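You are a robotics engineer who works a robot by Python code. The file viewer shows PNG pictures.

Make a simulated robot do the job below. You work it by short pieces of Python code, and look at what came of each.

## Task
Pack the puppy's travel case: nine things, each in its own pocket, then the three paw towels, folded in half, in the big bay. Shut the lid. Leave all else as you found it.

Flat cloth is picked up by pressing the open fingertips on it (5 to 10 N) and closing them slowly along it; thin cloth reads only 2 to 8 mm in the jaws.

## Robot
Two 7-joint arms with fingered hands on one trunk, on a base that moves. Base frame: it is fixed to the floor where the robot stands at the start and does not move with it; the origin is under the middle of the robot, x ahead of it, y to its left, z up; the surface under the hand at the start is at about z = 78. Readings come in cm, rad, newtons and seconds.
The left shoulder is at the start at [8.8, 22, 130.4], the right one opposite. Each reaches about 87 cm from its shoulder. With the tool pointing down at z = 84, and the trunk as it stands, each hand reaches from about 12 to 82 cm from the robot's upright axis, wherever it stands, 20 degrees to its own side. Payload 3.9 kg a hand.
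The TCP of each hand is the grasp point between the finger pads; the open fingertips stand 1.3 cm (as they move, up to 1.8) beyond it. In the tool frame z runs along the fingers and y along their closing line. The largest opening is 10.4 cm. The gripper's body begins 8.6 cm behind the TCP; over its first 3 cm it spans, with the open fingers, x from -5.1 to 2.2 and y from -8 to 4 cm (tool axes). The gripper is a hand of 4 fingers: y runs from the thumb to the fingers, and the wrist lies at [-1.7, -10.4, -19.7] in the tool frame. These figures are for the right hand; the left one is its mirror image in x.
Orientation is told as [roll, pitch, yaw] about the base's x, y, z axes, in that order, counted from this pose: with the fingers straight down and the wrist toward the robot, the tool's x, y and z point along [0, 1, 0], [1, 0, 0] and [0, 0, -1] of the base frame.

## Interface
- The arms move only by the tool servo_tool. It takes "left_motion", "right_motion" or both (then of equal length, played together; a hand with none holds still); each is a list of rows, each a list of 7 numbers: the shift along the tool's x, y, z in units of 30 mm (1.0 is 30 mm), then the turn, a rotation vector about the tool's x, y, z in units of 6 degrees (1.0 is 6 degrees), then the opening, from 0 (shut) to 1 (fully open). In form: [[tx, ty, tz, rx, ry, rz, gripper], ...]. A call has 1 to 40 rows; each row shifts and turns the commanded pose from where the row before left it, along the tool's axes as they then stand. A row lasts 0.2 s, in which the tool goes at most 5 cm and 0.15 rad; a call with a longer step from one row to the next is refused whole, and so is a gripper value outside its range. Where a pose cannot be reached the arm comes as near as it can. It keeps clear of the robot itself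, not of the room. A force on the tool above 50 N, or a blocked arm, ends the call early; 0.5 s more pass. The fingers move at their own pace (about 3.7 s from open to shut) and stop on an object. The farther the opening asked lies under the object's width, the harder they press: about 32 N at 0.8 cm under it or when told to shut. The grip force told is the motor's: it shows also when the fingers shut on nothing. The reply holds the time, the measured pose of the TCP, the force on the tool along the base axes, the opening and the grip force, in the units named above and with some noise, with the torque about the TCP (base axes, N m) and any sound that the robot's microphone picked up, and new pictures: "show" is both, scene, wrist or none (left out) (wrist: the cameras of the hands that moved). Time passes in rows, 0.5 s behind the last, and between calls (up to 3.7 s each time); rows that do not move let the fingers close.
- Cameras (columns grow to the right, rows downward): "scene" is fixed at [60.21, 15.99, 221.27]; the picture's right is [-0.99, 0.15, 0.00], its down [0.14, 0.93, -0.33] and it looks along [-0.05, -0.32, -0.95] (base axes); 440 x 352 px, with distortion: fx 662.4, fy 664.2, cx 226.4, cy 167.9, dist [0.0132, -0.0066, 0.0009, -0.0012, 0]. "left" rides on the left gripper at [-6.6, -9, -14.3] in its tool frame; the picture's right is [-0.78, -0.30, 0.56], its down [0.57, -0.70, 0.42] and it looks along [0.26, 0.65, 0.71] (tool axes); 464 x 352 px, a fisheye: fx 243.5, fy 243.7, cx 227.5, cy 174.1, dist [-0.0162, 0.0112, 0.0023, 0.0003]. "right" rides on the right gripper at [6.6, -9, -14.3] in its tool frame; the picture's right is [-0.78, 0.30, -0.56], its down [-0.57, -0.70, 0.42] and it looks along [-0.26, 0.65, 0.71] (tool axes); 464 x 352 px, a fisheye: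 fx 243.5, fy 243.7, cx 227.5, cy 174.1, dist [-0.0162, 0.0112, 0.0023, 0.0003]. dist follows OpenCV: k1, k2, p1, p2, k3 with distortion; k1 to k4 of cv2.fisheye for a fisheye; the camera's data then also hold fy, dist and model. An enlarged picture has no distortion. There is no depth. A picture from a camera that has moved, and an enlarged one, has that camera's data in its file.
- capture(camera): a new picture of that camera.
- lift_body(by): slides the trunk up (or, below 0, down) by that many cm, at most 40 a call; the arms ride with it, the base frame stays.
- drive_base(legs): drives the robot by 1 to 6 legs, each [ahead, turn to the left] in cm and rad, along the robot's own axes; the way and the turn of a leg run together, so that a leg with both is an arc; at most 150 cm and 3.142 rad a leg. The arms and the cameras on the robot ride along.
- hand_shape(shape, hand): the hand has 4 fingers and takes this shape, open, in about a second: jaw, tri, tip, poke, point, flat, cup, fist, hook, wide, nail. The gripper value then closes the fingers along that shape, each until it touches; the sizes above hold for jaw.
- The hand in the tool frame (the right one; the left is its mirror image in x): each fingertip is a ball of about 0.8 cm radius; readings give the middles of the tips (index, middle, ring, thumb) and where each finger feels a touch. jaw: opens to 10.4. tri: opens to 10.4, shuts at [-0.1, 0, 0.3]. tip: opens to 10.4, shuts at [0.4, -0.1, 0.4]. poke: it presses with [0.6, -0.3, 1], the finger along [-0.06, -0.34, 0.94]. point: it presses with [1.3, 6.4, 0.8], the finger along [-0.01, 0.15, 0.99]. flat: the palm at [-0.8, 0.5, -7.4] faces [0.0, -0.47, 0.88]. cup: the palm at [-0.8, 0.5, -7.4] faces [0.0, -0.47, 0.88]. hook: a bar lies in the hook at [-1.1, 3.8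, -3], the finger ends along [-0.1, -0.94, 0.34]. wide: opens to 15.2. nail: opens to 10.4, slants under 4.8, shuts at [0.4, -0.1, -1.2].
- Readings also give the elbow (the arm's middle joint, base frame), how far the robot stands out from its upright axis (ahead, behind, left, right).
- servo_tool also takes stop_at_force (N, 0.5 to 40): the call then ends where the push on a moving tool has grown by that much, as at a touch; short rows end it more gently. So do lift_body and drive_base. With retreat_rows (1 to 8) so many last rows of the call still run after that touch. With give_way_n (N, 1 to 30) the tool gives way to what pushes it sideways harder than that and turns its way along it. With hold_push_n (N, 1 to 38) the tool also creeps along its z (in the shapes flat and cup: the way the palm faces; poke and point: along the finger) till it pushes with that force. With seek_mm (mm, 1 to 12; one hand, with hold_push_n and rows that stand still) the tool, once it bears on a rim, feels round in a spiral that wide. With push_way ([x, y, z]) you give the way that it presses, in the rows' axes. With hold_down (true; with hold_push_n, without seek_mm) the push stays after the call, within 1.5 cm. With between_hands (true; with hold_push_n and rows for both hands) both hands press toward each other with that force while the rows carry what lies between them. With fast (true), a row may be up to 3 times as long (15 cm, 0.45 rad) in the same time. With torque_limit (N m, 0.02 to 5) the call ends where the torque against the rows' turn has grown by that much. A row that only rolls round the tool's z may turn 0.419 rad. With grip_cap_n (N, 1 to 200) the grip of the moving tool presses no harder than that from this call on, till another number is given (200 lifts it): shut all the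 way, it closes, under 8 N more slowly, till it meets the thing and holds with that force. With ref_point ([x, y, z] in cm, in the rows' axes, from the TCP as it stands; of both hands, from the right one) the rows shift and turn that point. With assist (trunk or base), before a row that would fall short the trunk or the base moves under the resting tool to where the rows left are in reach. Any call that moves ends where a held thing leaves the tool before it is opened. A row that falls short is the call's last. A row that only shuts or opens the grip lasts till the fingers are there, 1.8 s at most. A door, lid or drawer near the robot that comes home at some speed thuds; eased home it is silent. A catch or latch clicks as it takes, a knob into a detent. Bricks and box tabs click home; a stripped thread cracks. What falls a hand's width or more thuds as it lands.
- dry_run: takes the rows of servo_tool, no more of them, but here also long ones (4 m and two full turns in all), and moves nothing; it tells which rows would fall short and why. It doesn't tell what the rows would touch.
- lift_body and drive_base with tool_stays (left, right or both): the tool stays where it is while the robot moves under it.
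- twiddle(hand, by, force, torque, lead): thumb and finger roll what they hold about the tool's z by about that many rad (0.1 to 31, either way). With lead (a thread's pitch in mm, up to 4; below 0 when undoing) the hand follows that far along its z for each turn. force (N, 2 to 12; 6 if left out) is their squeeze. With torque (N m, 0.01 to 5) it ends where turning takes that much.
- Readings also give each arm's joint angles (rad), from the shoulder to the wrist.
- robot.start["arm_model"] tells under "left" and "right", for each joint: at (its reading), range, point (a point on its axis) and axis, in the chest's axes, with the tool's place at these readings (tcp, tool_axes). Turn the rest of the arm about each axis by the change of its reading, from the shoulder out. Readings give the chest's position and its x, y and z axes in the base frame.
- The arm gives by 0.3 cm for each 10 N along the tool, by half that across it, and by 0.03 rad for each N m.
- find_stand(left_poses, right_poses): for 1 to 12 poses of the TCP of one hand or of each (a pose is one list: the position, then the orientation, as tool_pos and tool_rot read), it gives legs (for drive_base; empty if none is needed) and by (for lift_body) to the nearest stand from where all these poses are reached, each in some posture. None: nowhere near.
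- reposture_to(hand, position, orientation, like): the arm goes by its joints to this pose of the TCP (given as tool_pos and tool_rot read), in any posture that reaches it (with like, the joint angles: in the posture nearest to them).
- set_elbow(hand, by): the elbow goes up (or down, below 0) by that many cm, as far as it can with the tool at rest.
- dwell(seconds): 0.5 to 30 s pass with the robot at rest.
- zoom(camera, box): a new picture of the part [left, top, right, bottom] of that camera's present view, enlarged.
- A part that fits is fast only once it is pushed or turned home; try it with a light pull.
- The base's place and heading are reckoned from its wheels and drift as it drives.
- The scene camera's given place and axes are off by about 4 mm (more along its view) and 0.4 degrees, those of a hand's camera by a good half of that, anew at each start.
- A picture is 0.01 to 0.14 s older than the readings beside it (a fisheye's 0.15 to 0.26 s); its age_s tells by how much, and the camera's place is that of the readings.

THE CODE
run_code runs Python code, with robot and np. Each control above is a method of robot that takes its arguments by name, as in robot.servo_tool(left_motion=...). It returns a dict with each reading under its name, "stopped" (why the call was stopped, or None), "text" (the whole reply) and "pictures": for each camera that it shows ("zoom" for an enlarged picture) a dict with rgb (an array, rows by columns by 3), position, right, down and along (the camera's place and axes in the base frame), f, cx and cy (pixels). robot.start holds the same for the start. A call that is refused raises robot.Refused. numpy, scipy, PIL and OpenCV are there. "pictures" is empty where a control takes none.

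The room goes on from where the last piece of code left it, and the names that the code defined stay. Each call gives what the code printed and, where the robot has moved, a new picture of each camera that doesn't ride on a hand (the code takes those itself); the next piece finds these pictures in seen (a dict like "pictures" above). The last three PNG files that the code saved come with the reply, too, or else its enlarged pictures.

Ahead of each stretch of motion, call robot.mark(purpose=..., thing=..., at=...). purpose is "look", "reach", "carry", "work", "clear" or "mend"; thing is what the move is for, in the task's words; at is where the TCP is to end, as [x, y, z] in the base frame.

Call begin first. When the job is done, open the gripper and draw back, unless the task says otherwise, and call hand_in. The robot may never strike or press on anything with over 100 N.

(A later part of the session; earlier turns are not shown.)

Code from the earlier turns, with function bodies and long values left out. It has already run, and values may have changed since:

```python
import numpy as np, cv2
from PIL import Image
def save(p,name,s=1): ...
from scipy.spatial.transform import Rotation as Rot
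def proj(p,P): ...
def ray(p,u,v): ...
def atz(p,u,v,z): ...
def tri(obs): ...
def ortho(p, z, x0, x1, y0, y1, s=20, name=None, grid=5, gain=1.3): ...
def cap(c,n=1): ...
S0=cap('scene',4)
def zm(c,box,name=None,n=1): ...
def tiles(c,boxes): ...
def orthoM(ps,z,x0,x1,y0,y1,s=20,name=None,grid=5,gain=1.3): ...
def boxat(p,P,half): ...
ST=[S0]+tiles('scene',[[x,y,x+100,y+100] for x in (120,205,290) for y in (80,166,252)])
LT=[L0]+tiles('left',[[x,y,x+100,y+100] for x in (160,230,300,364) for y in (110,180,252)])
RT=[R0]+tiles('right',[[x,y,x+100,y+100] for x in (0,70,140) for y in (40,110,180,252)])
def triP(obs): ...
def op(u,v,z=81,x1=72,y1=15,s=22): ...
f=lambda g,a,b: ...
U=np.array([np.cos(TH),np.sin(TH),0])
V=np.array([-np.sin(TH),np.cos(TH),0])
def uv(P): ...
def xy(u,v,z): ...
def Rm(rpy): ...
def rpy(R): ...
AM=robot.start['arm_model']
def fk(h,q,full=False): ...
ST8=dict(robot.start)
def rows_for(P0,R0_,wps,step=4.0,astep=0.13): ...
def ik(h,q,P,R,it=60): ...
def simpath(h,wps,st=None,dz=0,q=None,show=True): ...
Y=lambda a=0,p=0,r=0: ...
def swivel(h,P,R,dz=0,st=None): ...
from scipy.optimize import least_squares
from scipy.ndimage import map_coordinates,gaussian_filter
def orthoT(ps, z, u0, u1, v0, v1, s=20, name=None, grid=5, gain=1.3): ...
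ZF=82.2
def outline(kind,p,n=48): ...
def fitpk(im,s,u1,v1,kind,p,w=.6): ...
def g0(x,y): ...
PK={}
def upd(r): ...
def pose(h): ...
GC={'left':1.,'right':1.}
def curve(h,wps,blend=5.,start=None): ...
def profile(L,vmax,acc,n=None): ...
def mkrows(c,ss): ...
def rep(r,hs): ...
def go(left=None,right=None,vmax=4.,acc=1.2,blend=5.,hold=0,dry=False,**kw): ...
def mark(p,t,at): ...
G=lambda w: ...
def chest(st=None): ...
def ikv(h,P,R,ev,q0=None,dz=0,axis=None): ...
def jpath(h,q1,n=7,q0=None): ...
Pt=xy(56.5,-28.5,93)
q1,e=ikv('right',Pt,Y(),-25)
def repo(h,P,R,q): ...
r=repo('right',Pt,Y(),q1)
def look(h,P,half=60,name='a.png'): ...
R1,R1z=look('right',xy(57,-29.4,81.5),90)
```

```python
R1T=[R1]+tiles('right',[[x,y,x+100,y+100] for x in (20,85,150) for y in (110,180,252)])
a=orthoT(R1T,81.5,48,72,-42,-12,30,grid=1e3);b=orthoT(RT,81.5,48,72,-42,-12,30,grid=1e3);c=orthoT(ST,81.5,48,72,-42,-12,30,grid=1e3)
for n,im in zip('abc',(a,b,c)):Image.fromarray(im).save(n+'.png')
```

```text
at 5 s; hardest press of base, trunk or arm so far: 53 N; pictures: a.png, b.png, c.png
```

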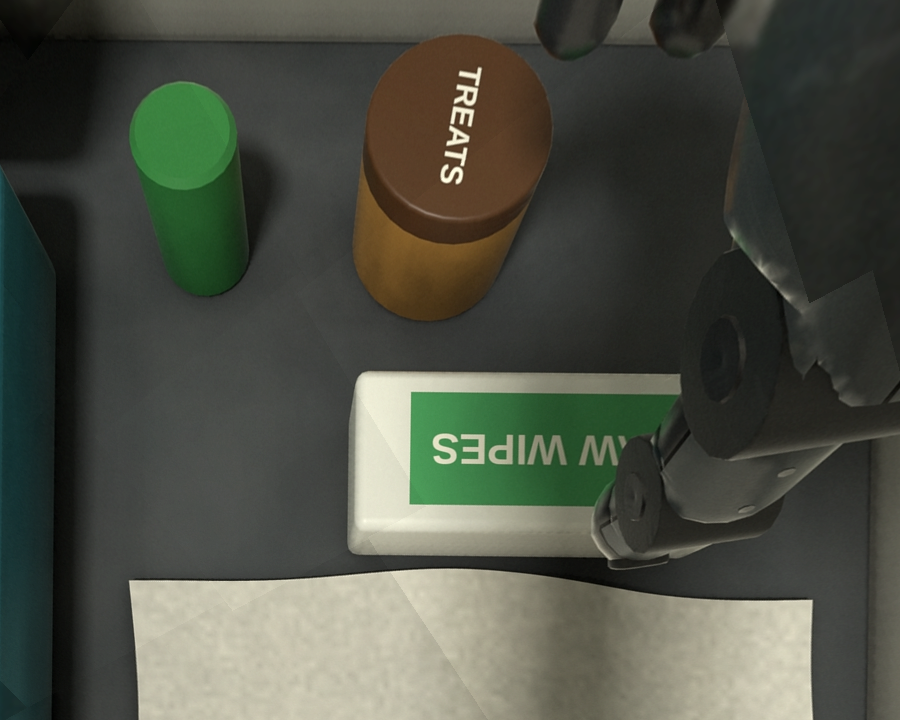

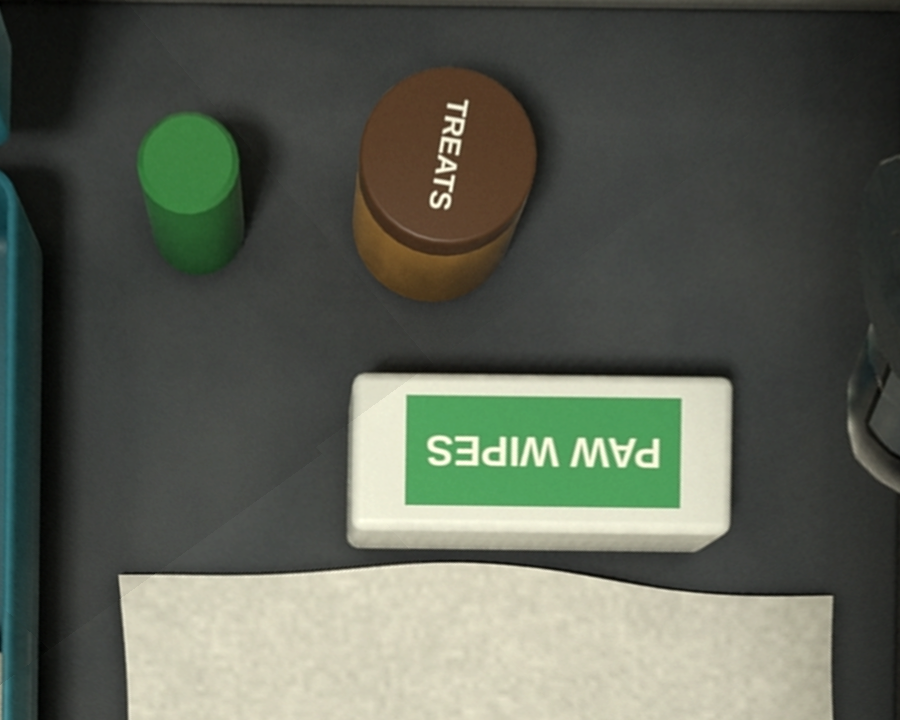

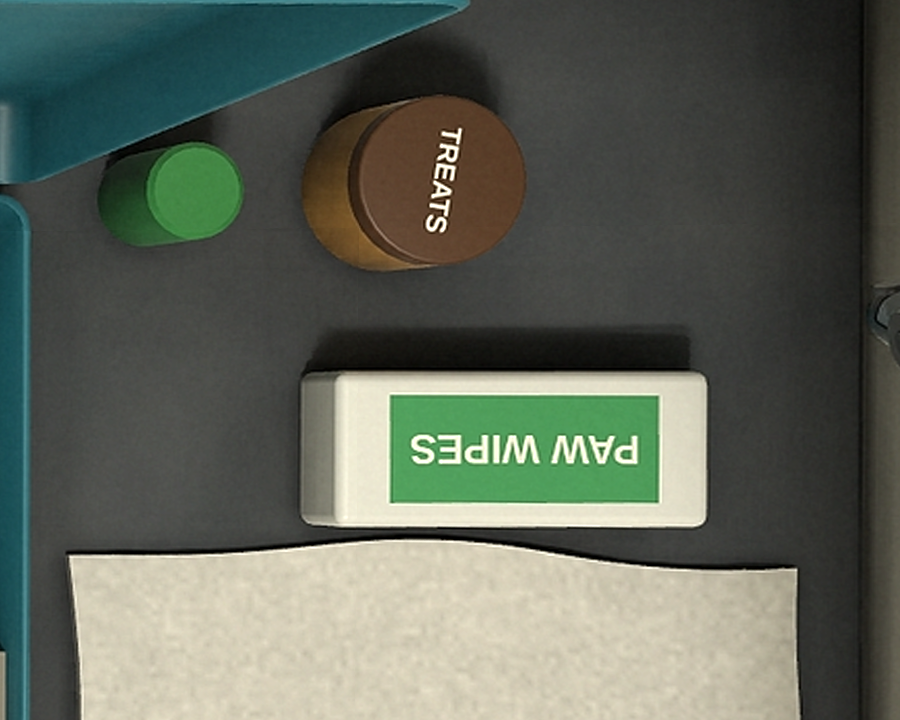

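```python
mark('reach','paw wipes',xy(56.65,-29.5,82))
r=go(right=[(xy(56.65,-29.5,85.5),Y(),G(6.8))]);print(ST8['right_fingertips'])
def snap(h,boxes=None):
    p=cap(h)
    if boxes is None: boxes=[[x,y,x+110,y+110] for x in ((60,150) if h=='right' else (200,290)) for y in (150,242)]
    return [p]+tiles(h,boxes)
R2T=snap('right');orthoT(R2T,82.5,48,72,-42,-12,30,'a.png',grid=1e3);orthoT(R1T,82.5,48,72,-42,-12,30,'b.png',grid=1e3);save(R2T[0],'c.png',2)
```

```text
right uvz [ 56.64 -29.5   85.54] rpy [ 0.1 -0.1  0.1] F [-0.2, -0.2, -0.1] w 6.84 gf 0.2 elbow [ 11.71 -28.2  101.3 ] q [-0.08  0.25  0.08  1.83  0.18 -1.11  0.12]
  stopped: None | chest z 129.4 | clock: 6.2 ; right joints allow a turn about the tool's z of: [3.142, -3.491] ; hardest press of base, trunk or arm so far: 53 N ; stops so far: 1
[[1.14, 4.12, 0.35], [-1.16, 4.15, 0.33], [-3.27, 4.17, 0.12], [-0.06, -4.19, 0.3]]
at 6 s; hardest press of base, trunk or arm so far: 53 N; pictures: scene, a.png, b.png, c.png
```

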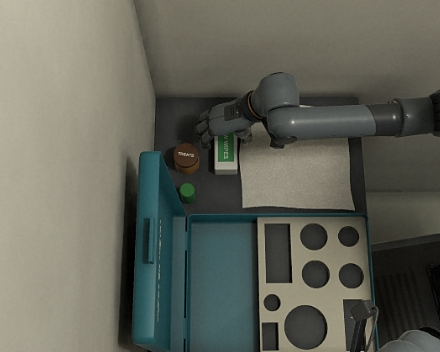

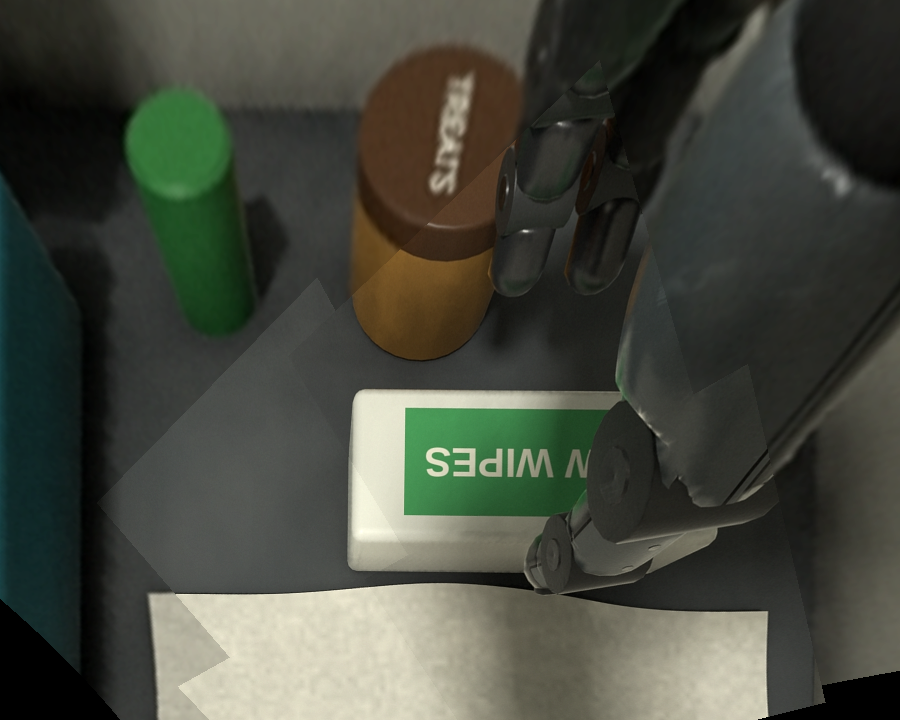

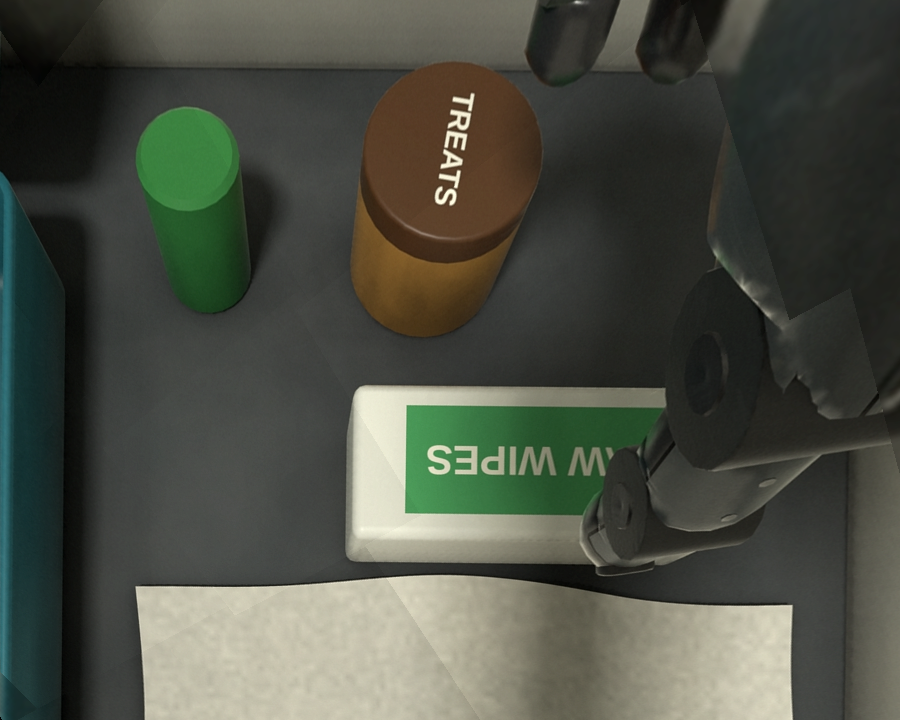

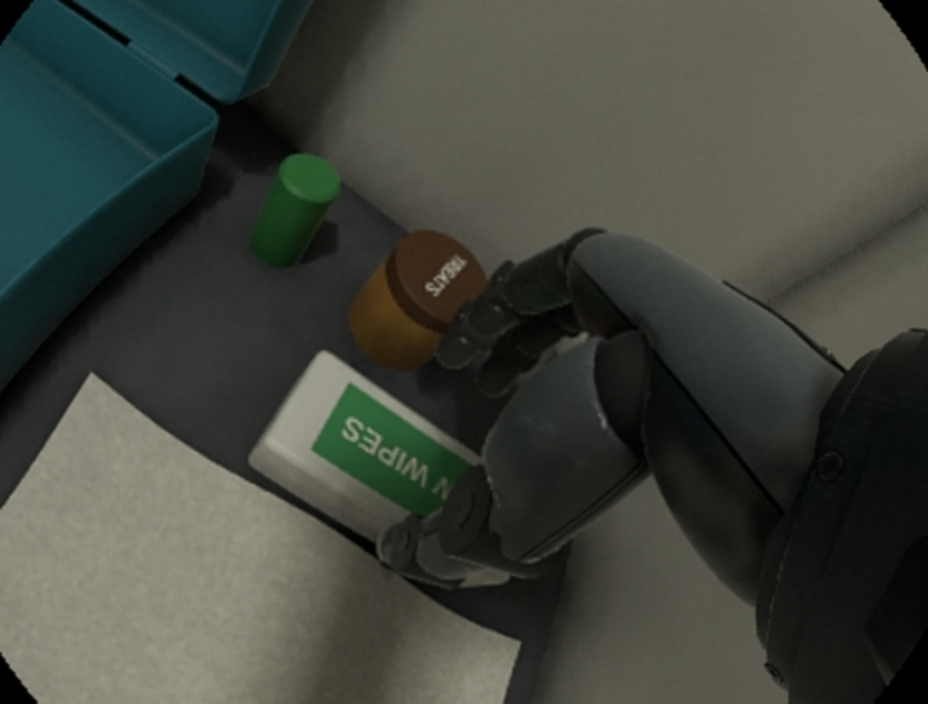

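```python
r=go(right=[(xy(56.8,-29.5,81.45),Y(),G(6.8))],vmax=1.5,acc=.7)
def grip(h,g,capn=None,n=2,**kw):
    if capn:kw['grip_cap_n']=capn
    r=upd(robot.servo_tool(**{h+'_motion':[[0.]*6+[g]]*n},**kw));GC[h]=g;rep(r,[h]);print(ST8[h+'_fingertips']);return r
r=grip('right',0.,8)
R3T=snap('right');orthoT(R3T,82.05,48,66,-40,-18,40,'a.png',grid=1e3);save(R3T[0],'b.png',2)
```

```text
right uvz [ 56.77 -29.48  81.47] rpy [ 0.  -0.1  0.1] F [0.2, -0.1, 0.3] w 6.84 gf 0.0 elbow [ 11.63 -27.71 101.1 ] q [-0.08  0.23  0.06  1.71  0.17 -1.    0.12]
  stopped: None | chest z 129.4 | clock: 7.4 ; right joints allow a turn about the tool's z of: [1.222, -3.491] ; hardest press of base, trunk or arm so far: 53 N ; stops so far: 1
right uvz [ 56.78 -29.5   81.45] rpy [ 0.  -0.1  0.1] F [-0.3, 0.0, -0.1] w 4.64 gf 8.0 elbow [ 11.63 -27.71 101.1 ] q [-0.08  0.23  0.06  1.71  0.17 -1.    0.12]
  stopped: None | chest z 129.4 | clock: 9.0 ; left_mean force: [-0.2, 0.01, 0.05] ; right_mean force: [0.12, 0.02, 0.0] ; right_touch: [[1.02, 2.44, 0.46], [-1.1, 2.39, 0.43], [-3.19, 2.29, 0.04], [0.03, -2.77, 0.35]] ; right joints allow a turn about the tool's z of: [1.222, -3.491] ; hardest press of base, trunk or arm so far: 53 N ; stops so far: 1
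[[1.04, 3.0, 0.35], [-1.15, 2.99, 0.43], [-3.26, 2.87, 0.03], [-0.03, -3.44, 0.34]]
at 9 s; hardest press of base, trunk or arm so far: 53 N; pictures: scene, a.png, b.png
```

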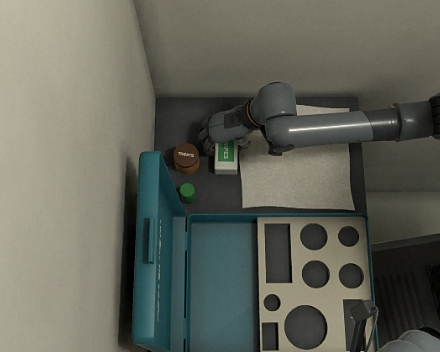

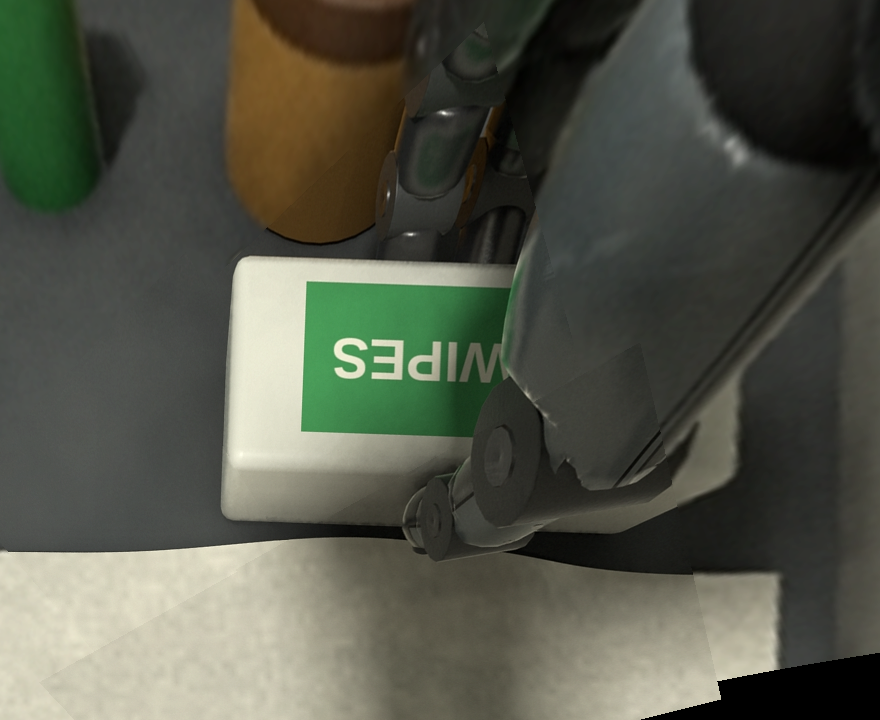

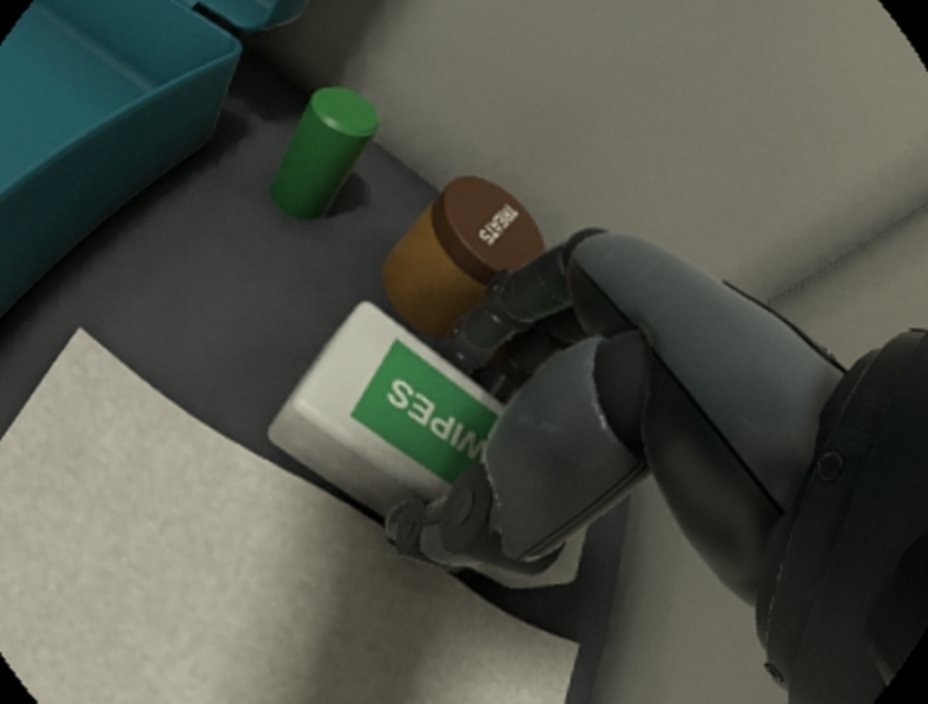

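```python
mark('carry','paw wipes',xy(46.15,-4.3,83.6))
r=go(right=[(xy(56.3,-29,91),Y(),0),(xy(46.15,-4.3,91),Y(1.9)),(xy(46.15,-4.3,86.4),Y(1.9))]);print(ST8['right_fingertips'])
R4T=snap('right');orthoT(R4T,82.5,34,56,-14,12,36,'a.png',grid=1e3);save(R4T[0],'b.png',2)
S1=zm('scene',boxat(S0,xy(46,-4,83),45),'c.png')
```

```text
right uvz [46.25 -4.24 86.33] rpy [-0.4  0.3  1.6] F [-0.2, 0.1, -1.0] w 4.61 gf 7.8 elbow [  8.12 -25.91 100.8 ] q [-0.17  0.22 -0.65  2.   -0.38 -1.27  0.79]
  stopped: None | chest z 129.45 | clock: 12.0 ; right_touch: [[1.08, 2.31, 0.38], [-1.15, 2.31, 0.37], [-3.16, 2.29, 0.02], [-0.01, -2.76, 0.27]] ; right joints allow a turn about the tool's z of: [0.698, -4.712] ; hardest press of base, trunk or arm so far: 53 N ; stops so far: 1
[[1.04, 3.0, 0.35], [-1.15, 2.99, 0.43], [-3.19, 3.02, 0.1], [-0.03, -3.44, 0.34]]
at 12 s; hardest press of base, trunk or arm so far: 53 N; pictures: scene, a.png, b.png, c.png
```

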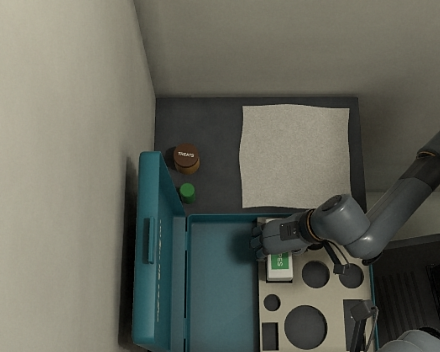

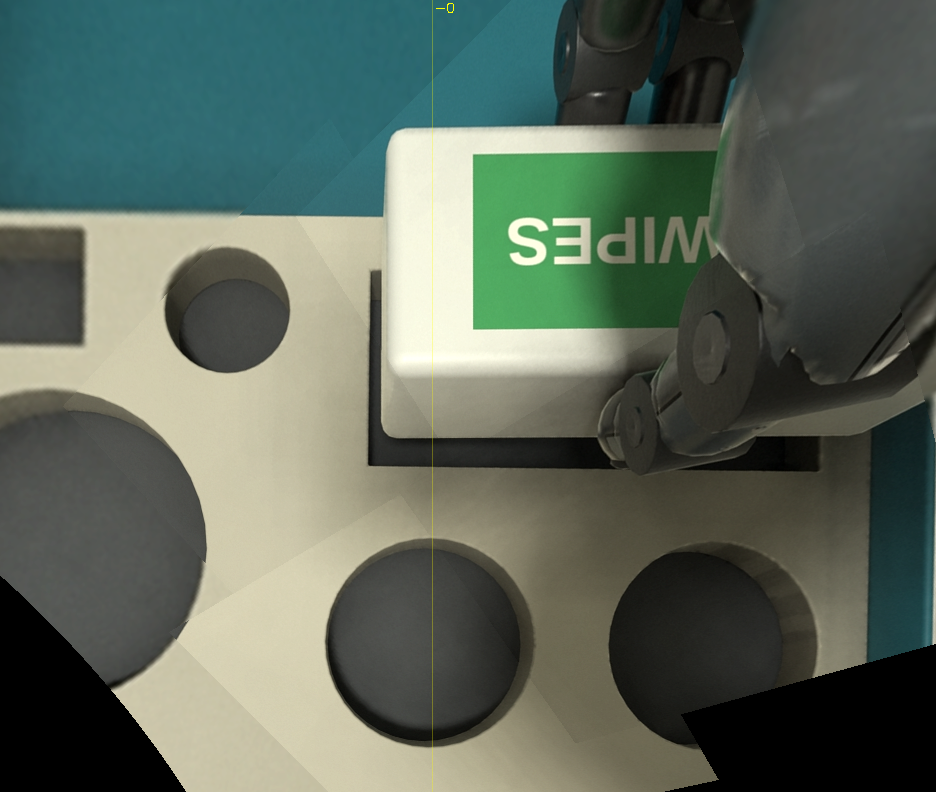

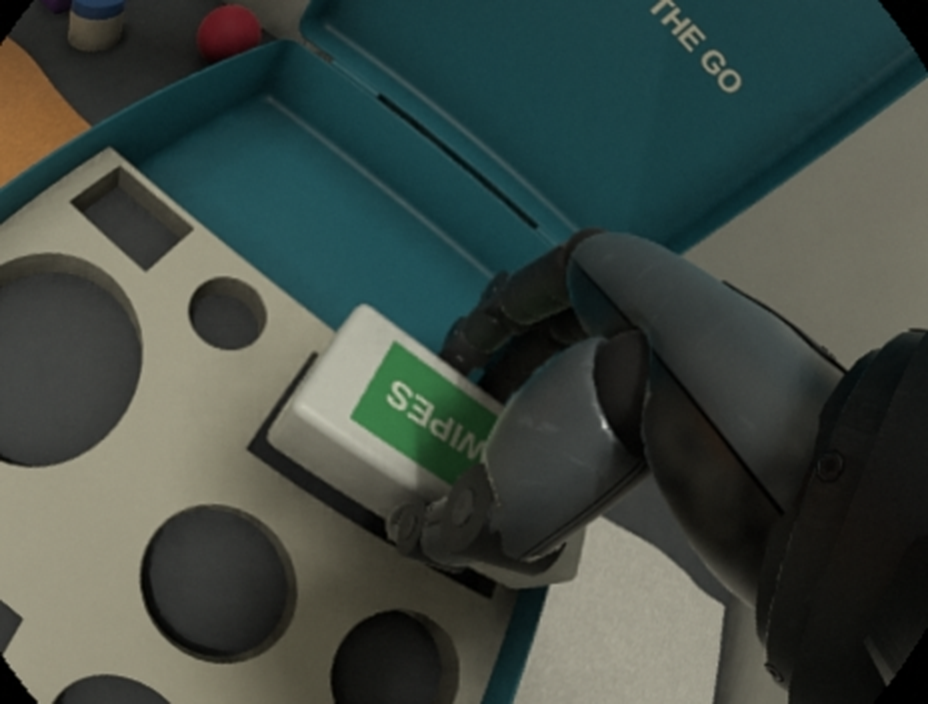

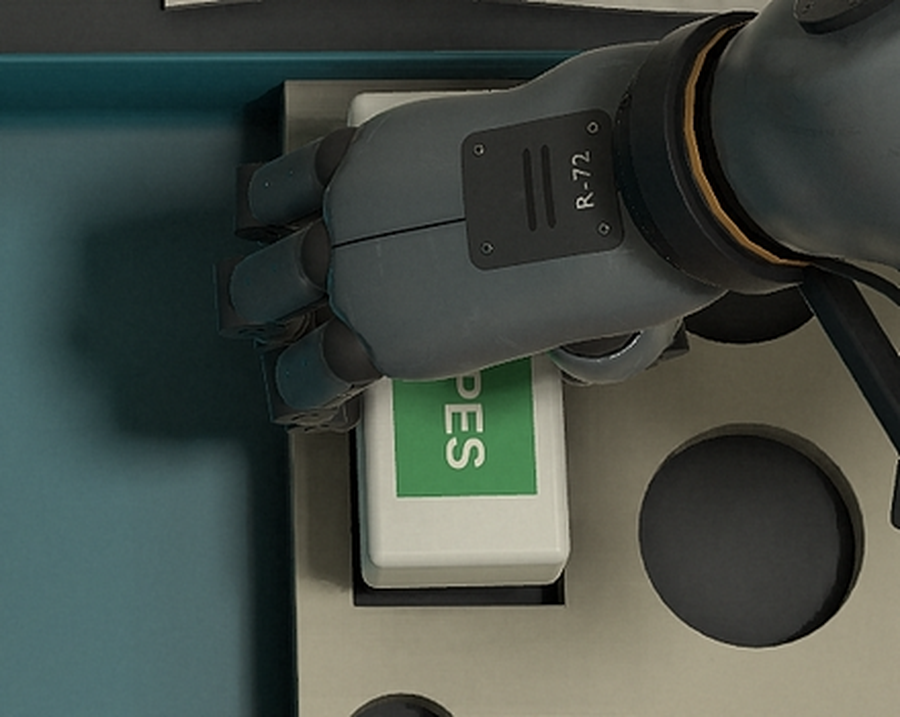

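```python
CC=np.array([40.,2.])
def caseT(x):
    Rr=Rot.from_rotvec(x[3:]).as_matrix();return Rr
def c2w(x,Q,dz=0):
    Q=np.atleast_2d(Q);L=np.c_[Q[:,:2]-CC,np.full(len(Q),dz)]@caseT(x).T+np.r_[CC,ZF]+x[:3]
    return L[:,:1]*U+L[:,1:2]*V+L[:,2:]*np.array([0,0,1.])
def sample(ps,P):
    out=np.full((len(P),3),np.nan)
    for p in ps:
        q=proj(p,P);h,w=p['rgb'].shape[:2];ok=(q[:,0]>2)&(q[:,0]<w-3)&(q[:,1]>2)&(q[:,1]<h-3)&((P-p['position'])@p['along']>0)
        if 'sm' not in p:p['sm']=cv2.GaussianBlur(p['rgb'].astype(np.float32),(0,0),.8)
        for c in range(3):out[ok,c]=map_coordinates(p['sm'][...,c],[q[ok,1],q[ok,0]],order=1)
    return out
def fitcase(ps,x0=None,names=None,w=.8,verbose=True):
    x=np.zeros(6) if x0 is None else np.array(x0,float);o=np.array(ps[0]['position'])
    QN=[outline(*PK[k],n=64) for k in (names or PK)];Q=np.vstack([a for a,b in QN]);N=np.vstack([b for a,b in QN])
    for it in range(5):
        t=np.linspace(-w,w,41);X=(Q[:,None]+N[:,None]*t[None,:,None]).reshape(-1,2);W=c2w(x,X)
        I=sample(ps,W).reshape(len(Q),41,3);g=I.mean(2);D=np.gradient(g,axis=1);W=W.reshape(len(Q),41,3);idx=[];E=[]
        for i in range(len(Q)):
            d=D[i]
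            if np.isnan(d).any():continue
            c=[j for j in range(2,39) if d[j]>=d[j-1] and d[j]>d[j+1] and d[j]>.4*d.max()]
            if not c:continue
            j=c[-1];a,b=g[i,max(j-6,0)],g[i,min(j+6,40)];col=I[i,min(j+6,40)]
            if b<1.25*a or col[0]<1.08*col[2] or col[0]>1.25*col[1] or b<45:continue
            s=.5*(d[j-1]-d[j+1])/(d[j-1]-2*d[j]+d[j+1]);idx.append(i);E.append(W[i,j]+s*(W[i,j+1]-W[i,j]))
        E=np.array(E);idx=np.array(idx)
        def f(x):
            c=c2w(x,CC)[0];e1=c2w(x,CC+[1,0])[0]-c;e2=c2w(x,CC+[0,1])[0]-c;n=np.cross(e1,e2)
            d=E-o;H=o+d*(((c-o)@n)/(d@n))[:,None]-c;L=np.c_[H@e1,H@e2]+CC
            return np.r_[((L-Q[idx])*N[idx]).sum(1),x[3:5]*3]
        r=least_squares(f,x,loss='cauchy',f_scale=max(.03,w/6));x=r.x;w=max(w*.6,.25)
    if verbose:print('case fit',np.round(x[:3],2),np.round(np.degrees(x[3:]),2),'n',len(idx),'med',np.round(np.median(np.abs(r.fun)),3))
    return x
def pk(x,k): return uv(c2w(x,PK[k][1][:2])[0])
XR=fitcase(R4T,[-.1,-.6,0,0,0,0]);print(pk(XR,'wipes'))
fitcase(RT,[-.1,-.6,0,0,0,0]);XL=fitcase(LT,[-.6,-.6,0,0,0,0])
def tp(px,py,z,u1,v1,s): return xy(u1-py/s,v1-px/s,z)
def rez(p,P,z): o=np.array(p['position']);return o+(P-o)*(z-o[2])/(P[2]-o[2])
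A_=tp(473,154,82.5,56,12,36);B_=tp(473,329,82.5,56,12,36);o=R4T[0]['position']
zl=o[2]-(o[2]-82.5)*3.586/(175/36);print('label z',zl,uv(rez(R4T[0],A_,zl)),uv(rez(R4T[0],B_,zl)))
for z in(83.3,83.6,83.9):print(z,uv(rez(R4T[0],tp(382,438,82.5,56,12,36),z)))
orthoT([S1],87.3,40,52,-12,4,60,'a.png',grid=1)
```

```text
case fit [-0.14 -0.39 -0.06] [-0.09 -0.32 -0.7 ] n 337 med 0.011
[45.85 -4.64 82.18]
case fit [-0.05 -0.46  0.44] [-0.01 -0.33 -0.64] n 341 med 0.014
case fit [-0.66 -0.65  0.13] [-0.21  0.63 -0.4 ] n 493 med 0.032
label z 87.24516205714286 [47.91 -0.24 87.25] [44.32 -0.24 87.25]
83.3 [43.54  1.43 83.3 ]
83.6 [43.43  1.44 83.6 ]
83.9 [43.32  1.46 83.9 ]
at 12 s; hardest press of base, trunk or arm so far: 53 N; pictures: a.png
```

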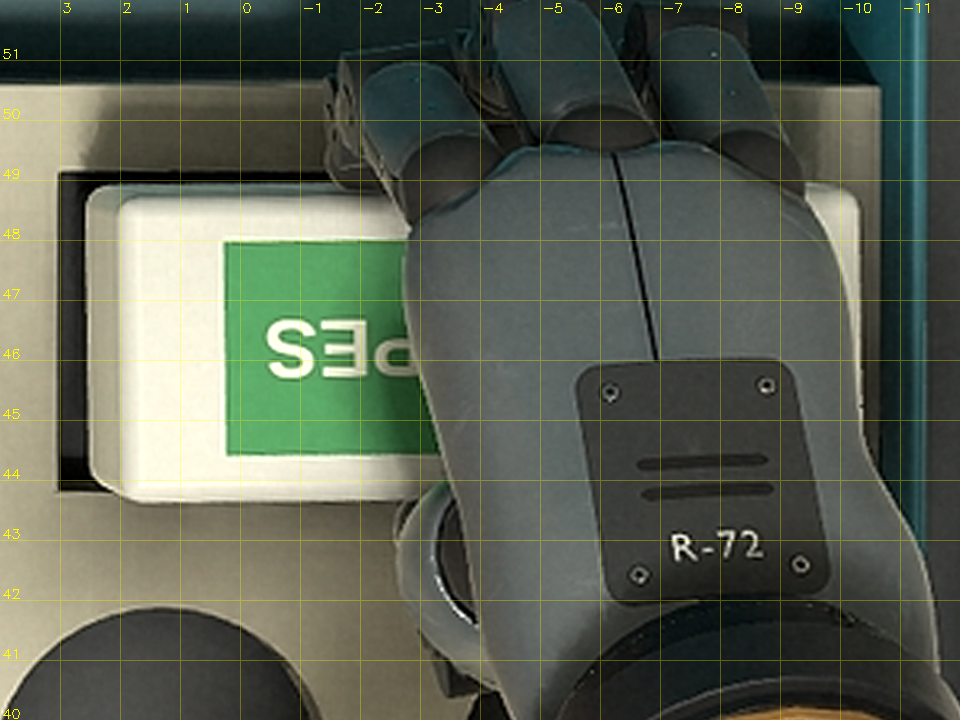

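```python
r=go(right=[(xy(46.05,-4.2,85.7),Y(.6)),(xy(46.05,-4.2,83.2),Y(.6))],vmax=.5,acc=.4,blend=.3,stop_at_force=4);print(ST8['right_fingertips'])
R5T=snap('right');save(R5T[0],'a.png',2);S1=zm('scene',boxat(S0,xy(46,-4,83),45),'b.png')
```

```text
right uvz [46.13 -4.21 83.76] rpy [ 0.  -0.2  0.8] F [-0.1, -0.1, -0.6] w 4.61 gf 8.3 elbow [  7.43 -25.91 100.92] q [-0.19  0.22 -0.65  1.93 -0.41 -1.19  0.84]
  stopped: stopped in row 7 (right hand): the force on the tool changed by as much as was asked; the commanded pose now lies on the row's line, as far along as the tool got | chest z 129.44 | clock: 14.0 ; right_touch: [[1.03, 2.59, 0.37], [-1.11, 2.43, 0.36], [-3.19, 2.31, 0.12], [0.01, -2.79, 0.19]] ; right joints allow a turn about the tool's z of: [0.698, -4.712] ; hardest press of base, trunk or arm so far: 53 N ; stops so far: 1 ; stopped in row 7 (right hand): the force on the tool changed by as much as was asked; the commanded pose now lies on the row's line, as far along as the tool got
[[1.04, 3.0, 0.35], [-1.15, 2.99, 0.43], [-3.23, 2.96, 0.17], [0.12, -3.44, 0.28]]
at 14 s; hardest press of base, trunk or arm so far: 53 N; pictures: scene, a.png, b.png
```

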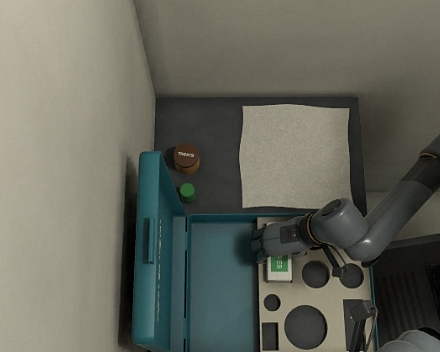

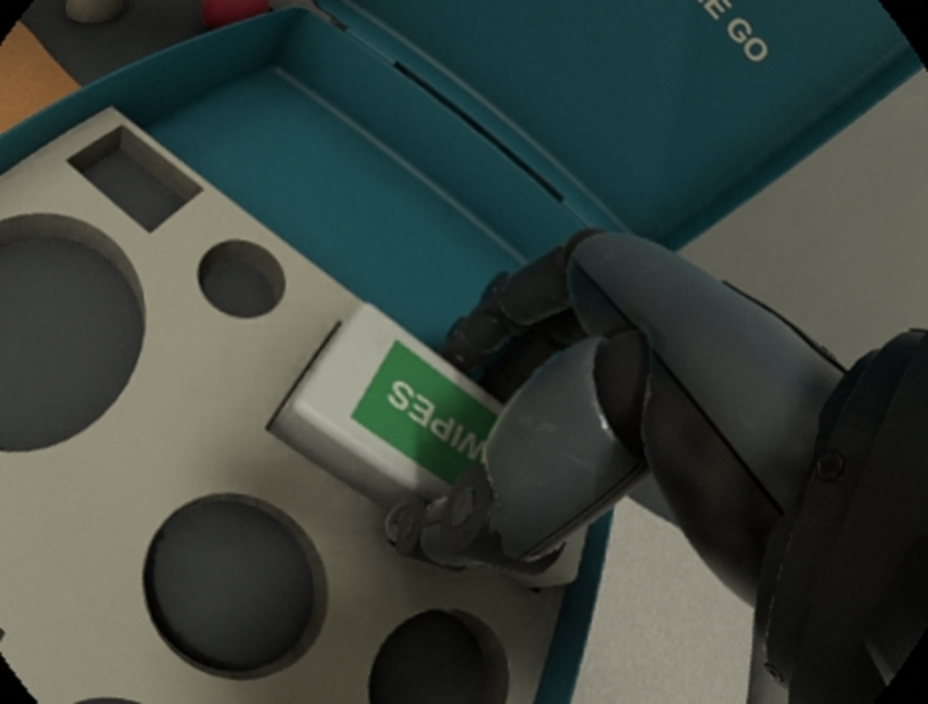

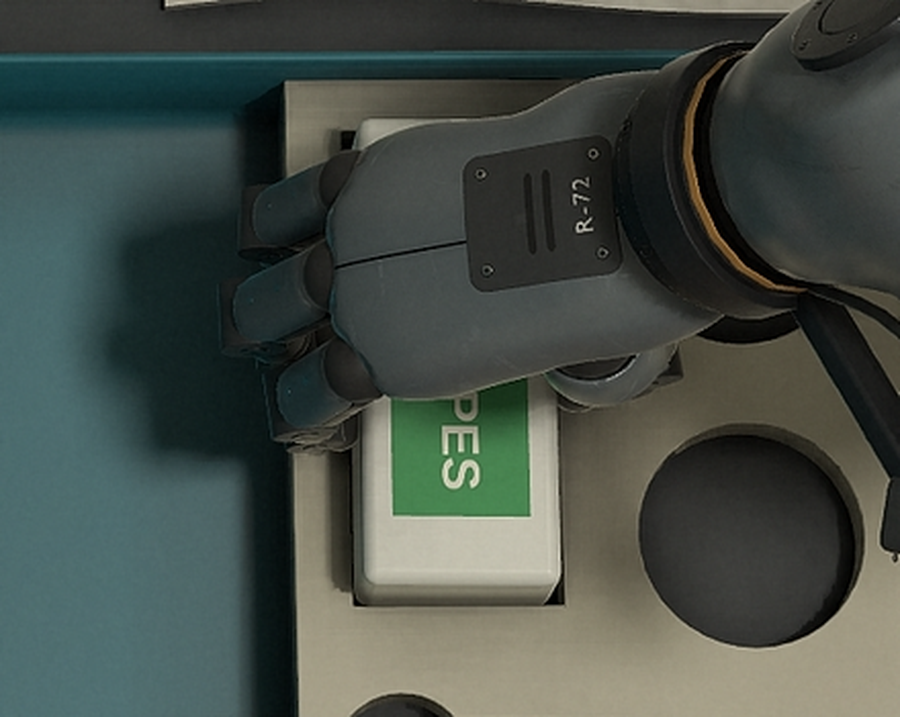

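```python
mark('clear','paw wipes',xy(50,-14,97))
r=grip('right',G(6.4),n=1)
r=go(right=[(xy(46.1,-4.2,92),Y(.8),G(6.4)),(xy(60,-24,96),Y(),G(8))])
mark('reach','balm',xy(59,30.5,92))
r=upd(robot.hand_shape(shape='tri',hand='left'));rep(r,['left']);print(ST8['left_fingertips']);GC['left']=1.
S1=zm('scene',boxat(S0,xy(46,-4,83),45),'b.png');save(cap('left'),'a.png',2)
```

```text
right uvz [46.09 -4.21 83.76] rpy [ 0.  -0.2  0.8] F [0.0, 0.0, 0.1] w 6.32 gf 0.1 elbow [  7.43 -25.91 100.92] q [-0.19  0.22 -0.65  1.93 -0.41 -1.19  0.84]
  stopped: None | chest z 129.45 | clock: 15.2 ; left_mean force: [-0.06, 0.06, 0.02] ; right_mean force: [-0.14, 0.09, -0.04] ; right joints allow a turn about the tool's z of: [0.698, -4.712] ; hardest press of base, trunk or arm so far: 53 N ; stops so far: 1
[[1.08, 3.82, 0.4], [-1.09, 3.94, 0.39], [-3.26, 4.0, 0.05], [-0.03, -4.11, 0.25]]
right uvz [ 59.96 -24.09  95.95] rpy [ 0.3  0.  -0. ] F [-0.2, 0.2, 0.2] w 8.03 gf 0.1 elbow [ 17.35 -32.32 103.6 ] q [ 0.08  0.45 -0.08  1.96  0.24 -1.36  0.41]
  stopped: None | chest z 129.46 | clock: 17.9 ; right joints allow a turn about the tool's z of: [3.142, -3.665] ; hardest press of base, trunk or arm so far: 53 N ; stops so far: 1
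left uvz [ 49.53  23.06 125.54] rpy [0.1 0.3 8.3] F [0.0, 0.0, 0.0] w 10.38 gf 0.0 elbow [ 19.5   48.53 130.41] q [ 1.07  1.23 -0.6   2.3   1.19 -1.68  1.17]
  stopped: None | chest z 129.46 | clock: 18.8 ; hardest press of base, trunk or arm so far: 53 N ; stops so far: 1
[[-1.3, 5.81, 0.35], [1.13, 5.97, 0.35], [3.0, -0.75, -4.8], [-0.08, -5.97, 0.14]]
at 19 s; hardest press of base, trunk or arm so far: 53 N; pictures: scene, b.png, a.png
```

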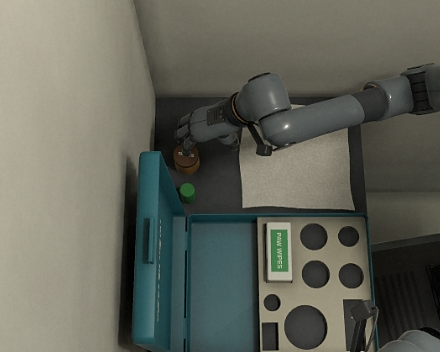

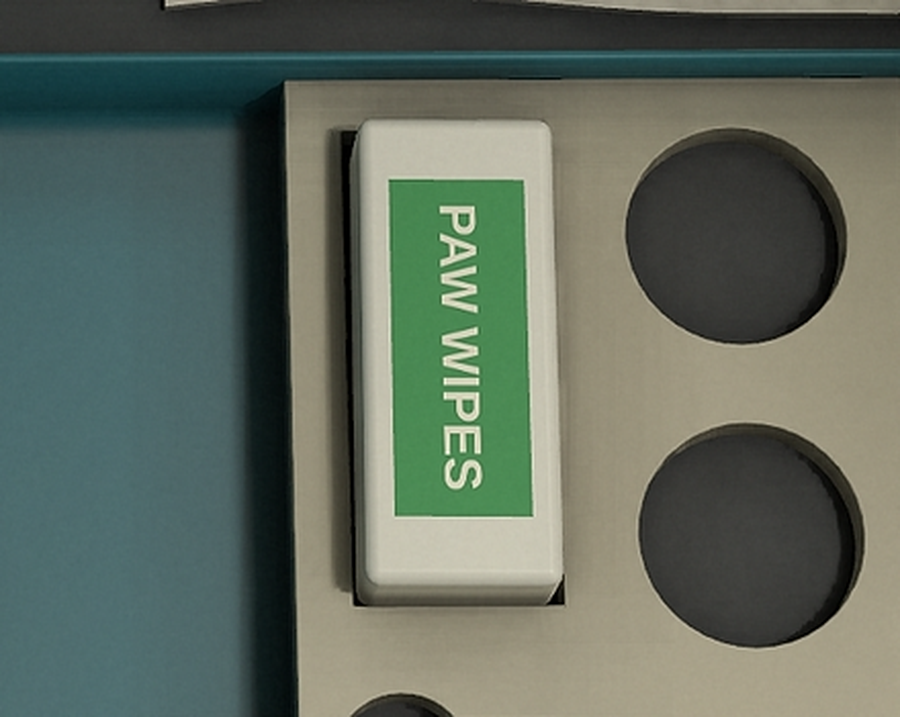

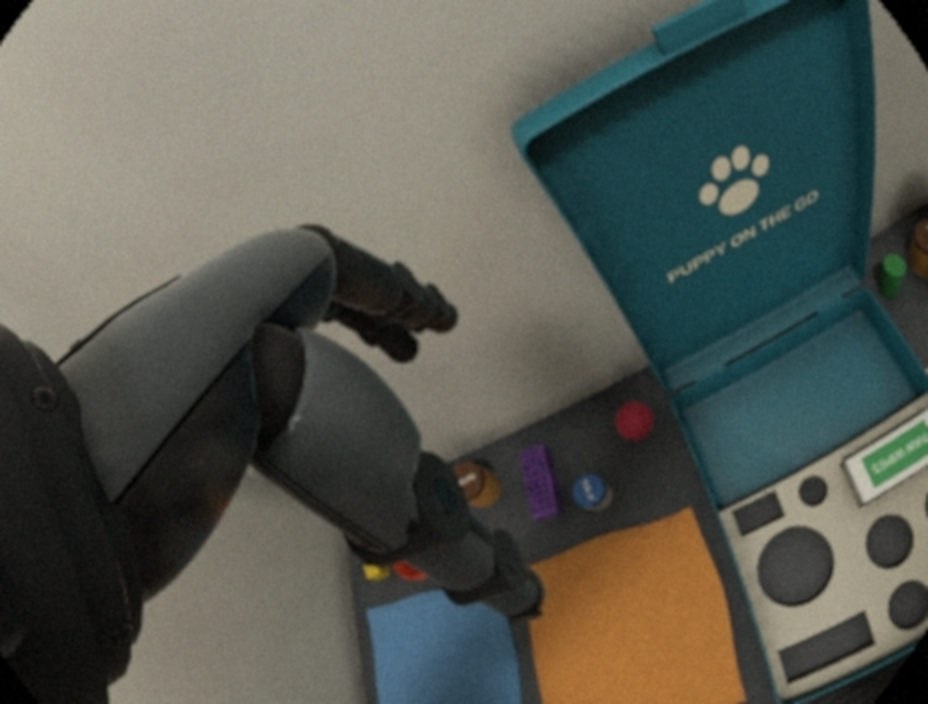

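```python
r=go(left=[(xy(59,30.3,93),Y(),G(6.5))]);print(ST8['left_fingertips'])
L1T=snap('left',[[x,y,x+110,y+110] for x in (150,240,330) for y in (80,160,242)]);orthoT(L1T,82,50,76,14,54,28,'a.png',grid=1e3);orthoT(LT,82,50,76,14,54,28,'b.png',grid=1e3);save(L1T[0],'c.png',2)
```

```text
left uvz [58.99 30.31 92.97] rpy [-0.1  0.2  0.3] F [-0.2, -0.3, 0.5] w 6.38 gf 0.0 elbow [ 17.06  46.56 117.49] q [ 0.64  1.   -0.96  1.76  0.61 -0.91  0.88]
  stopped: None | chest z 129.47 | clock: 21.7 ; left joints allow a turn about the tool's z of: [1.92, -2.618] ; hardest press of base, trunk or arm so far: 53 N ; stops so far: 1
[[-1.07, 4.06, 0.38], [1.12, 4.01, 0.4], [2.94, -0.71, -5.43], [0.05, -4.05, 0.33]]
at 22 s; hardest press of base, trunk or arm so far: 53 N; pictures: scene, a.png, b.png, c.png
```

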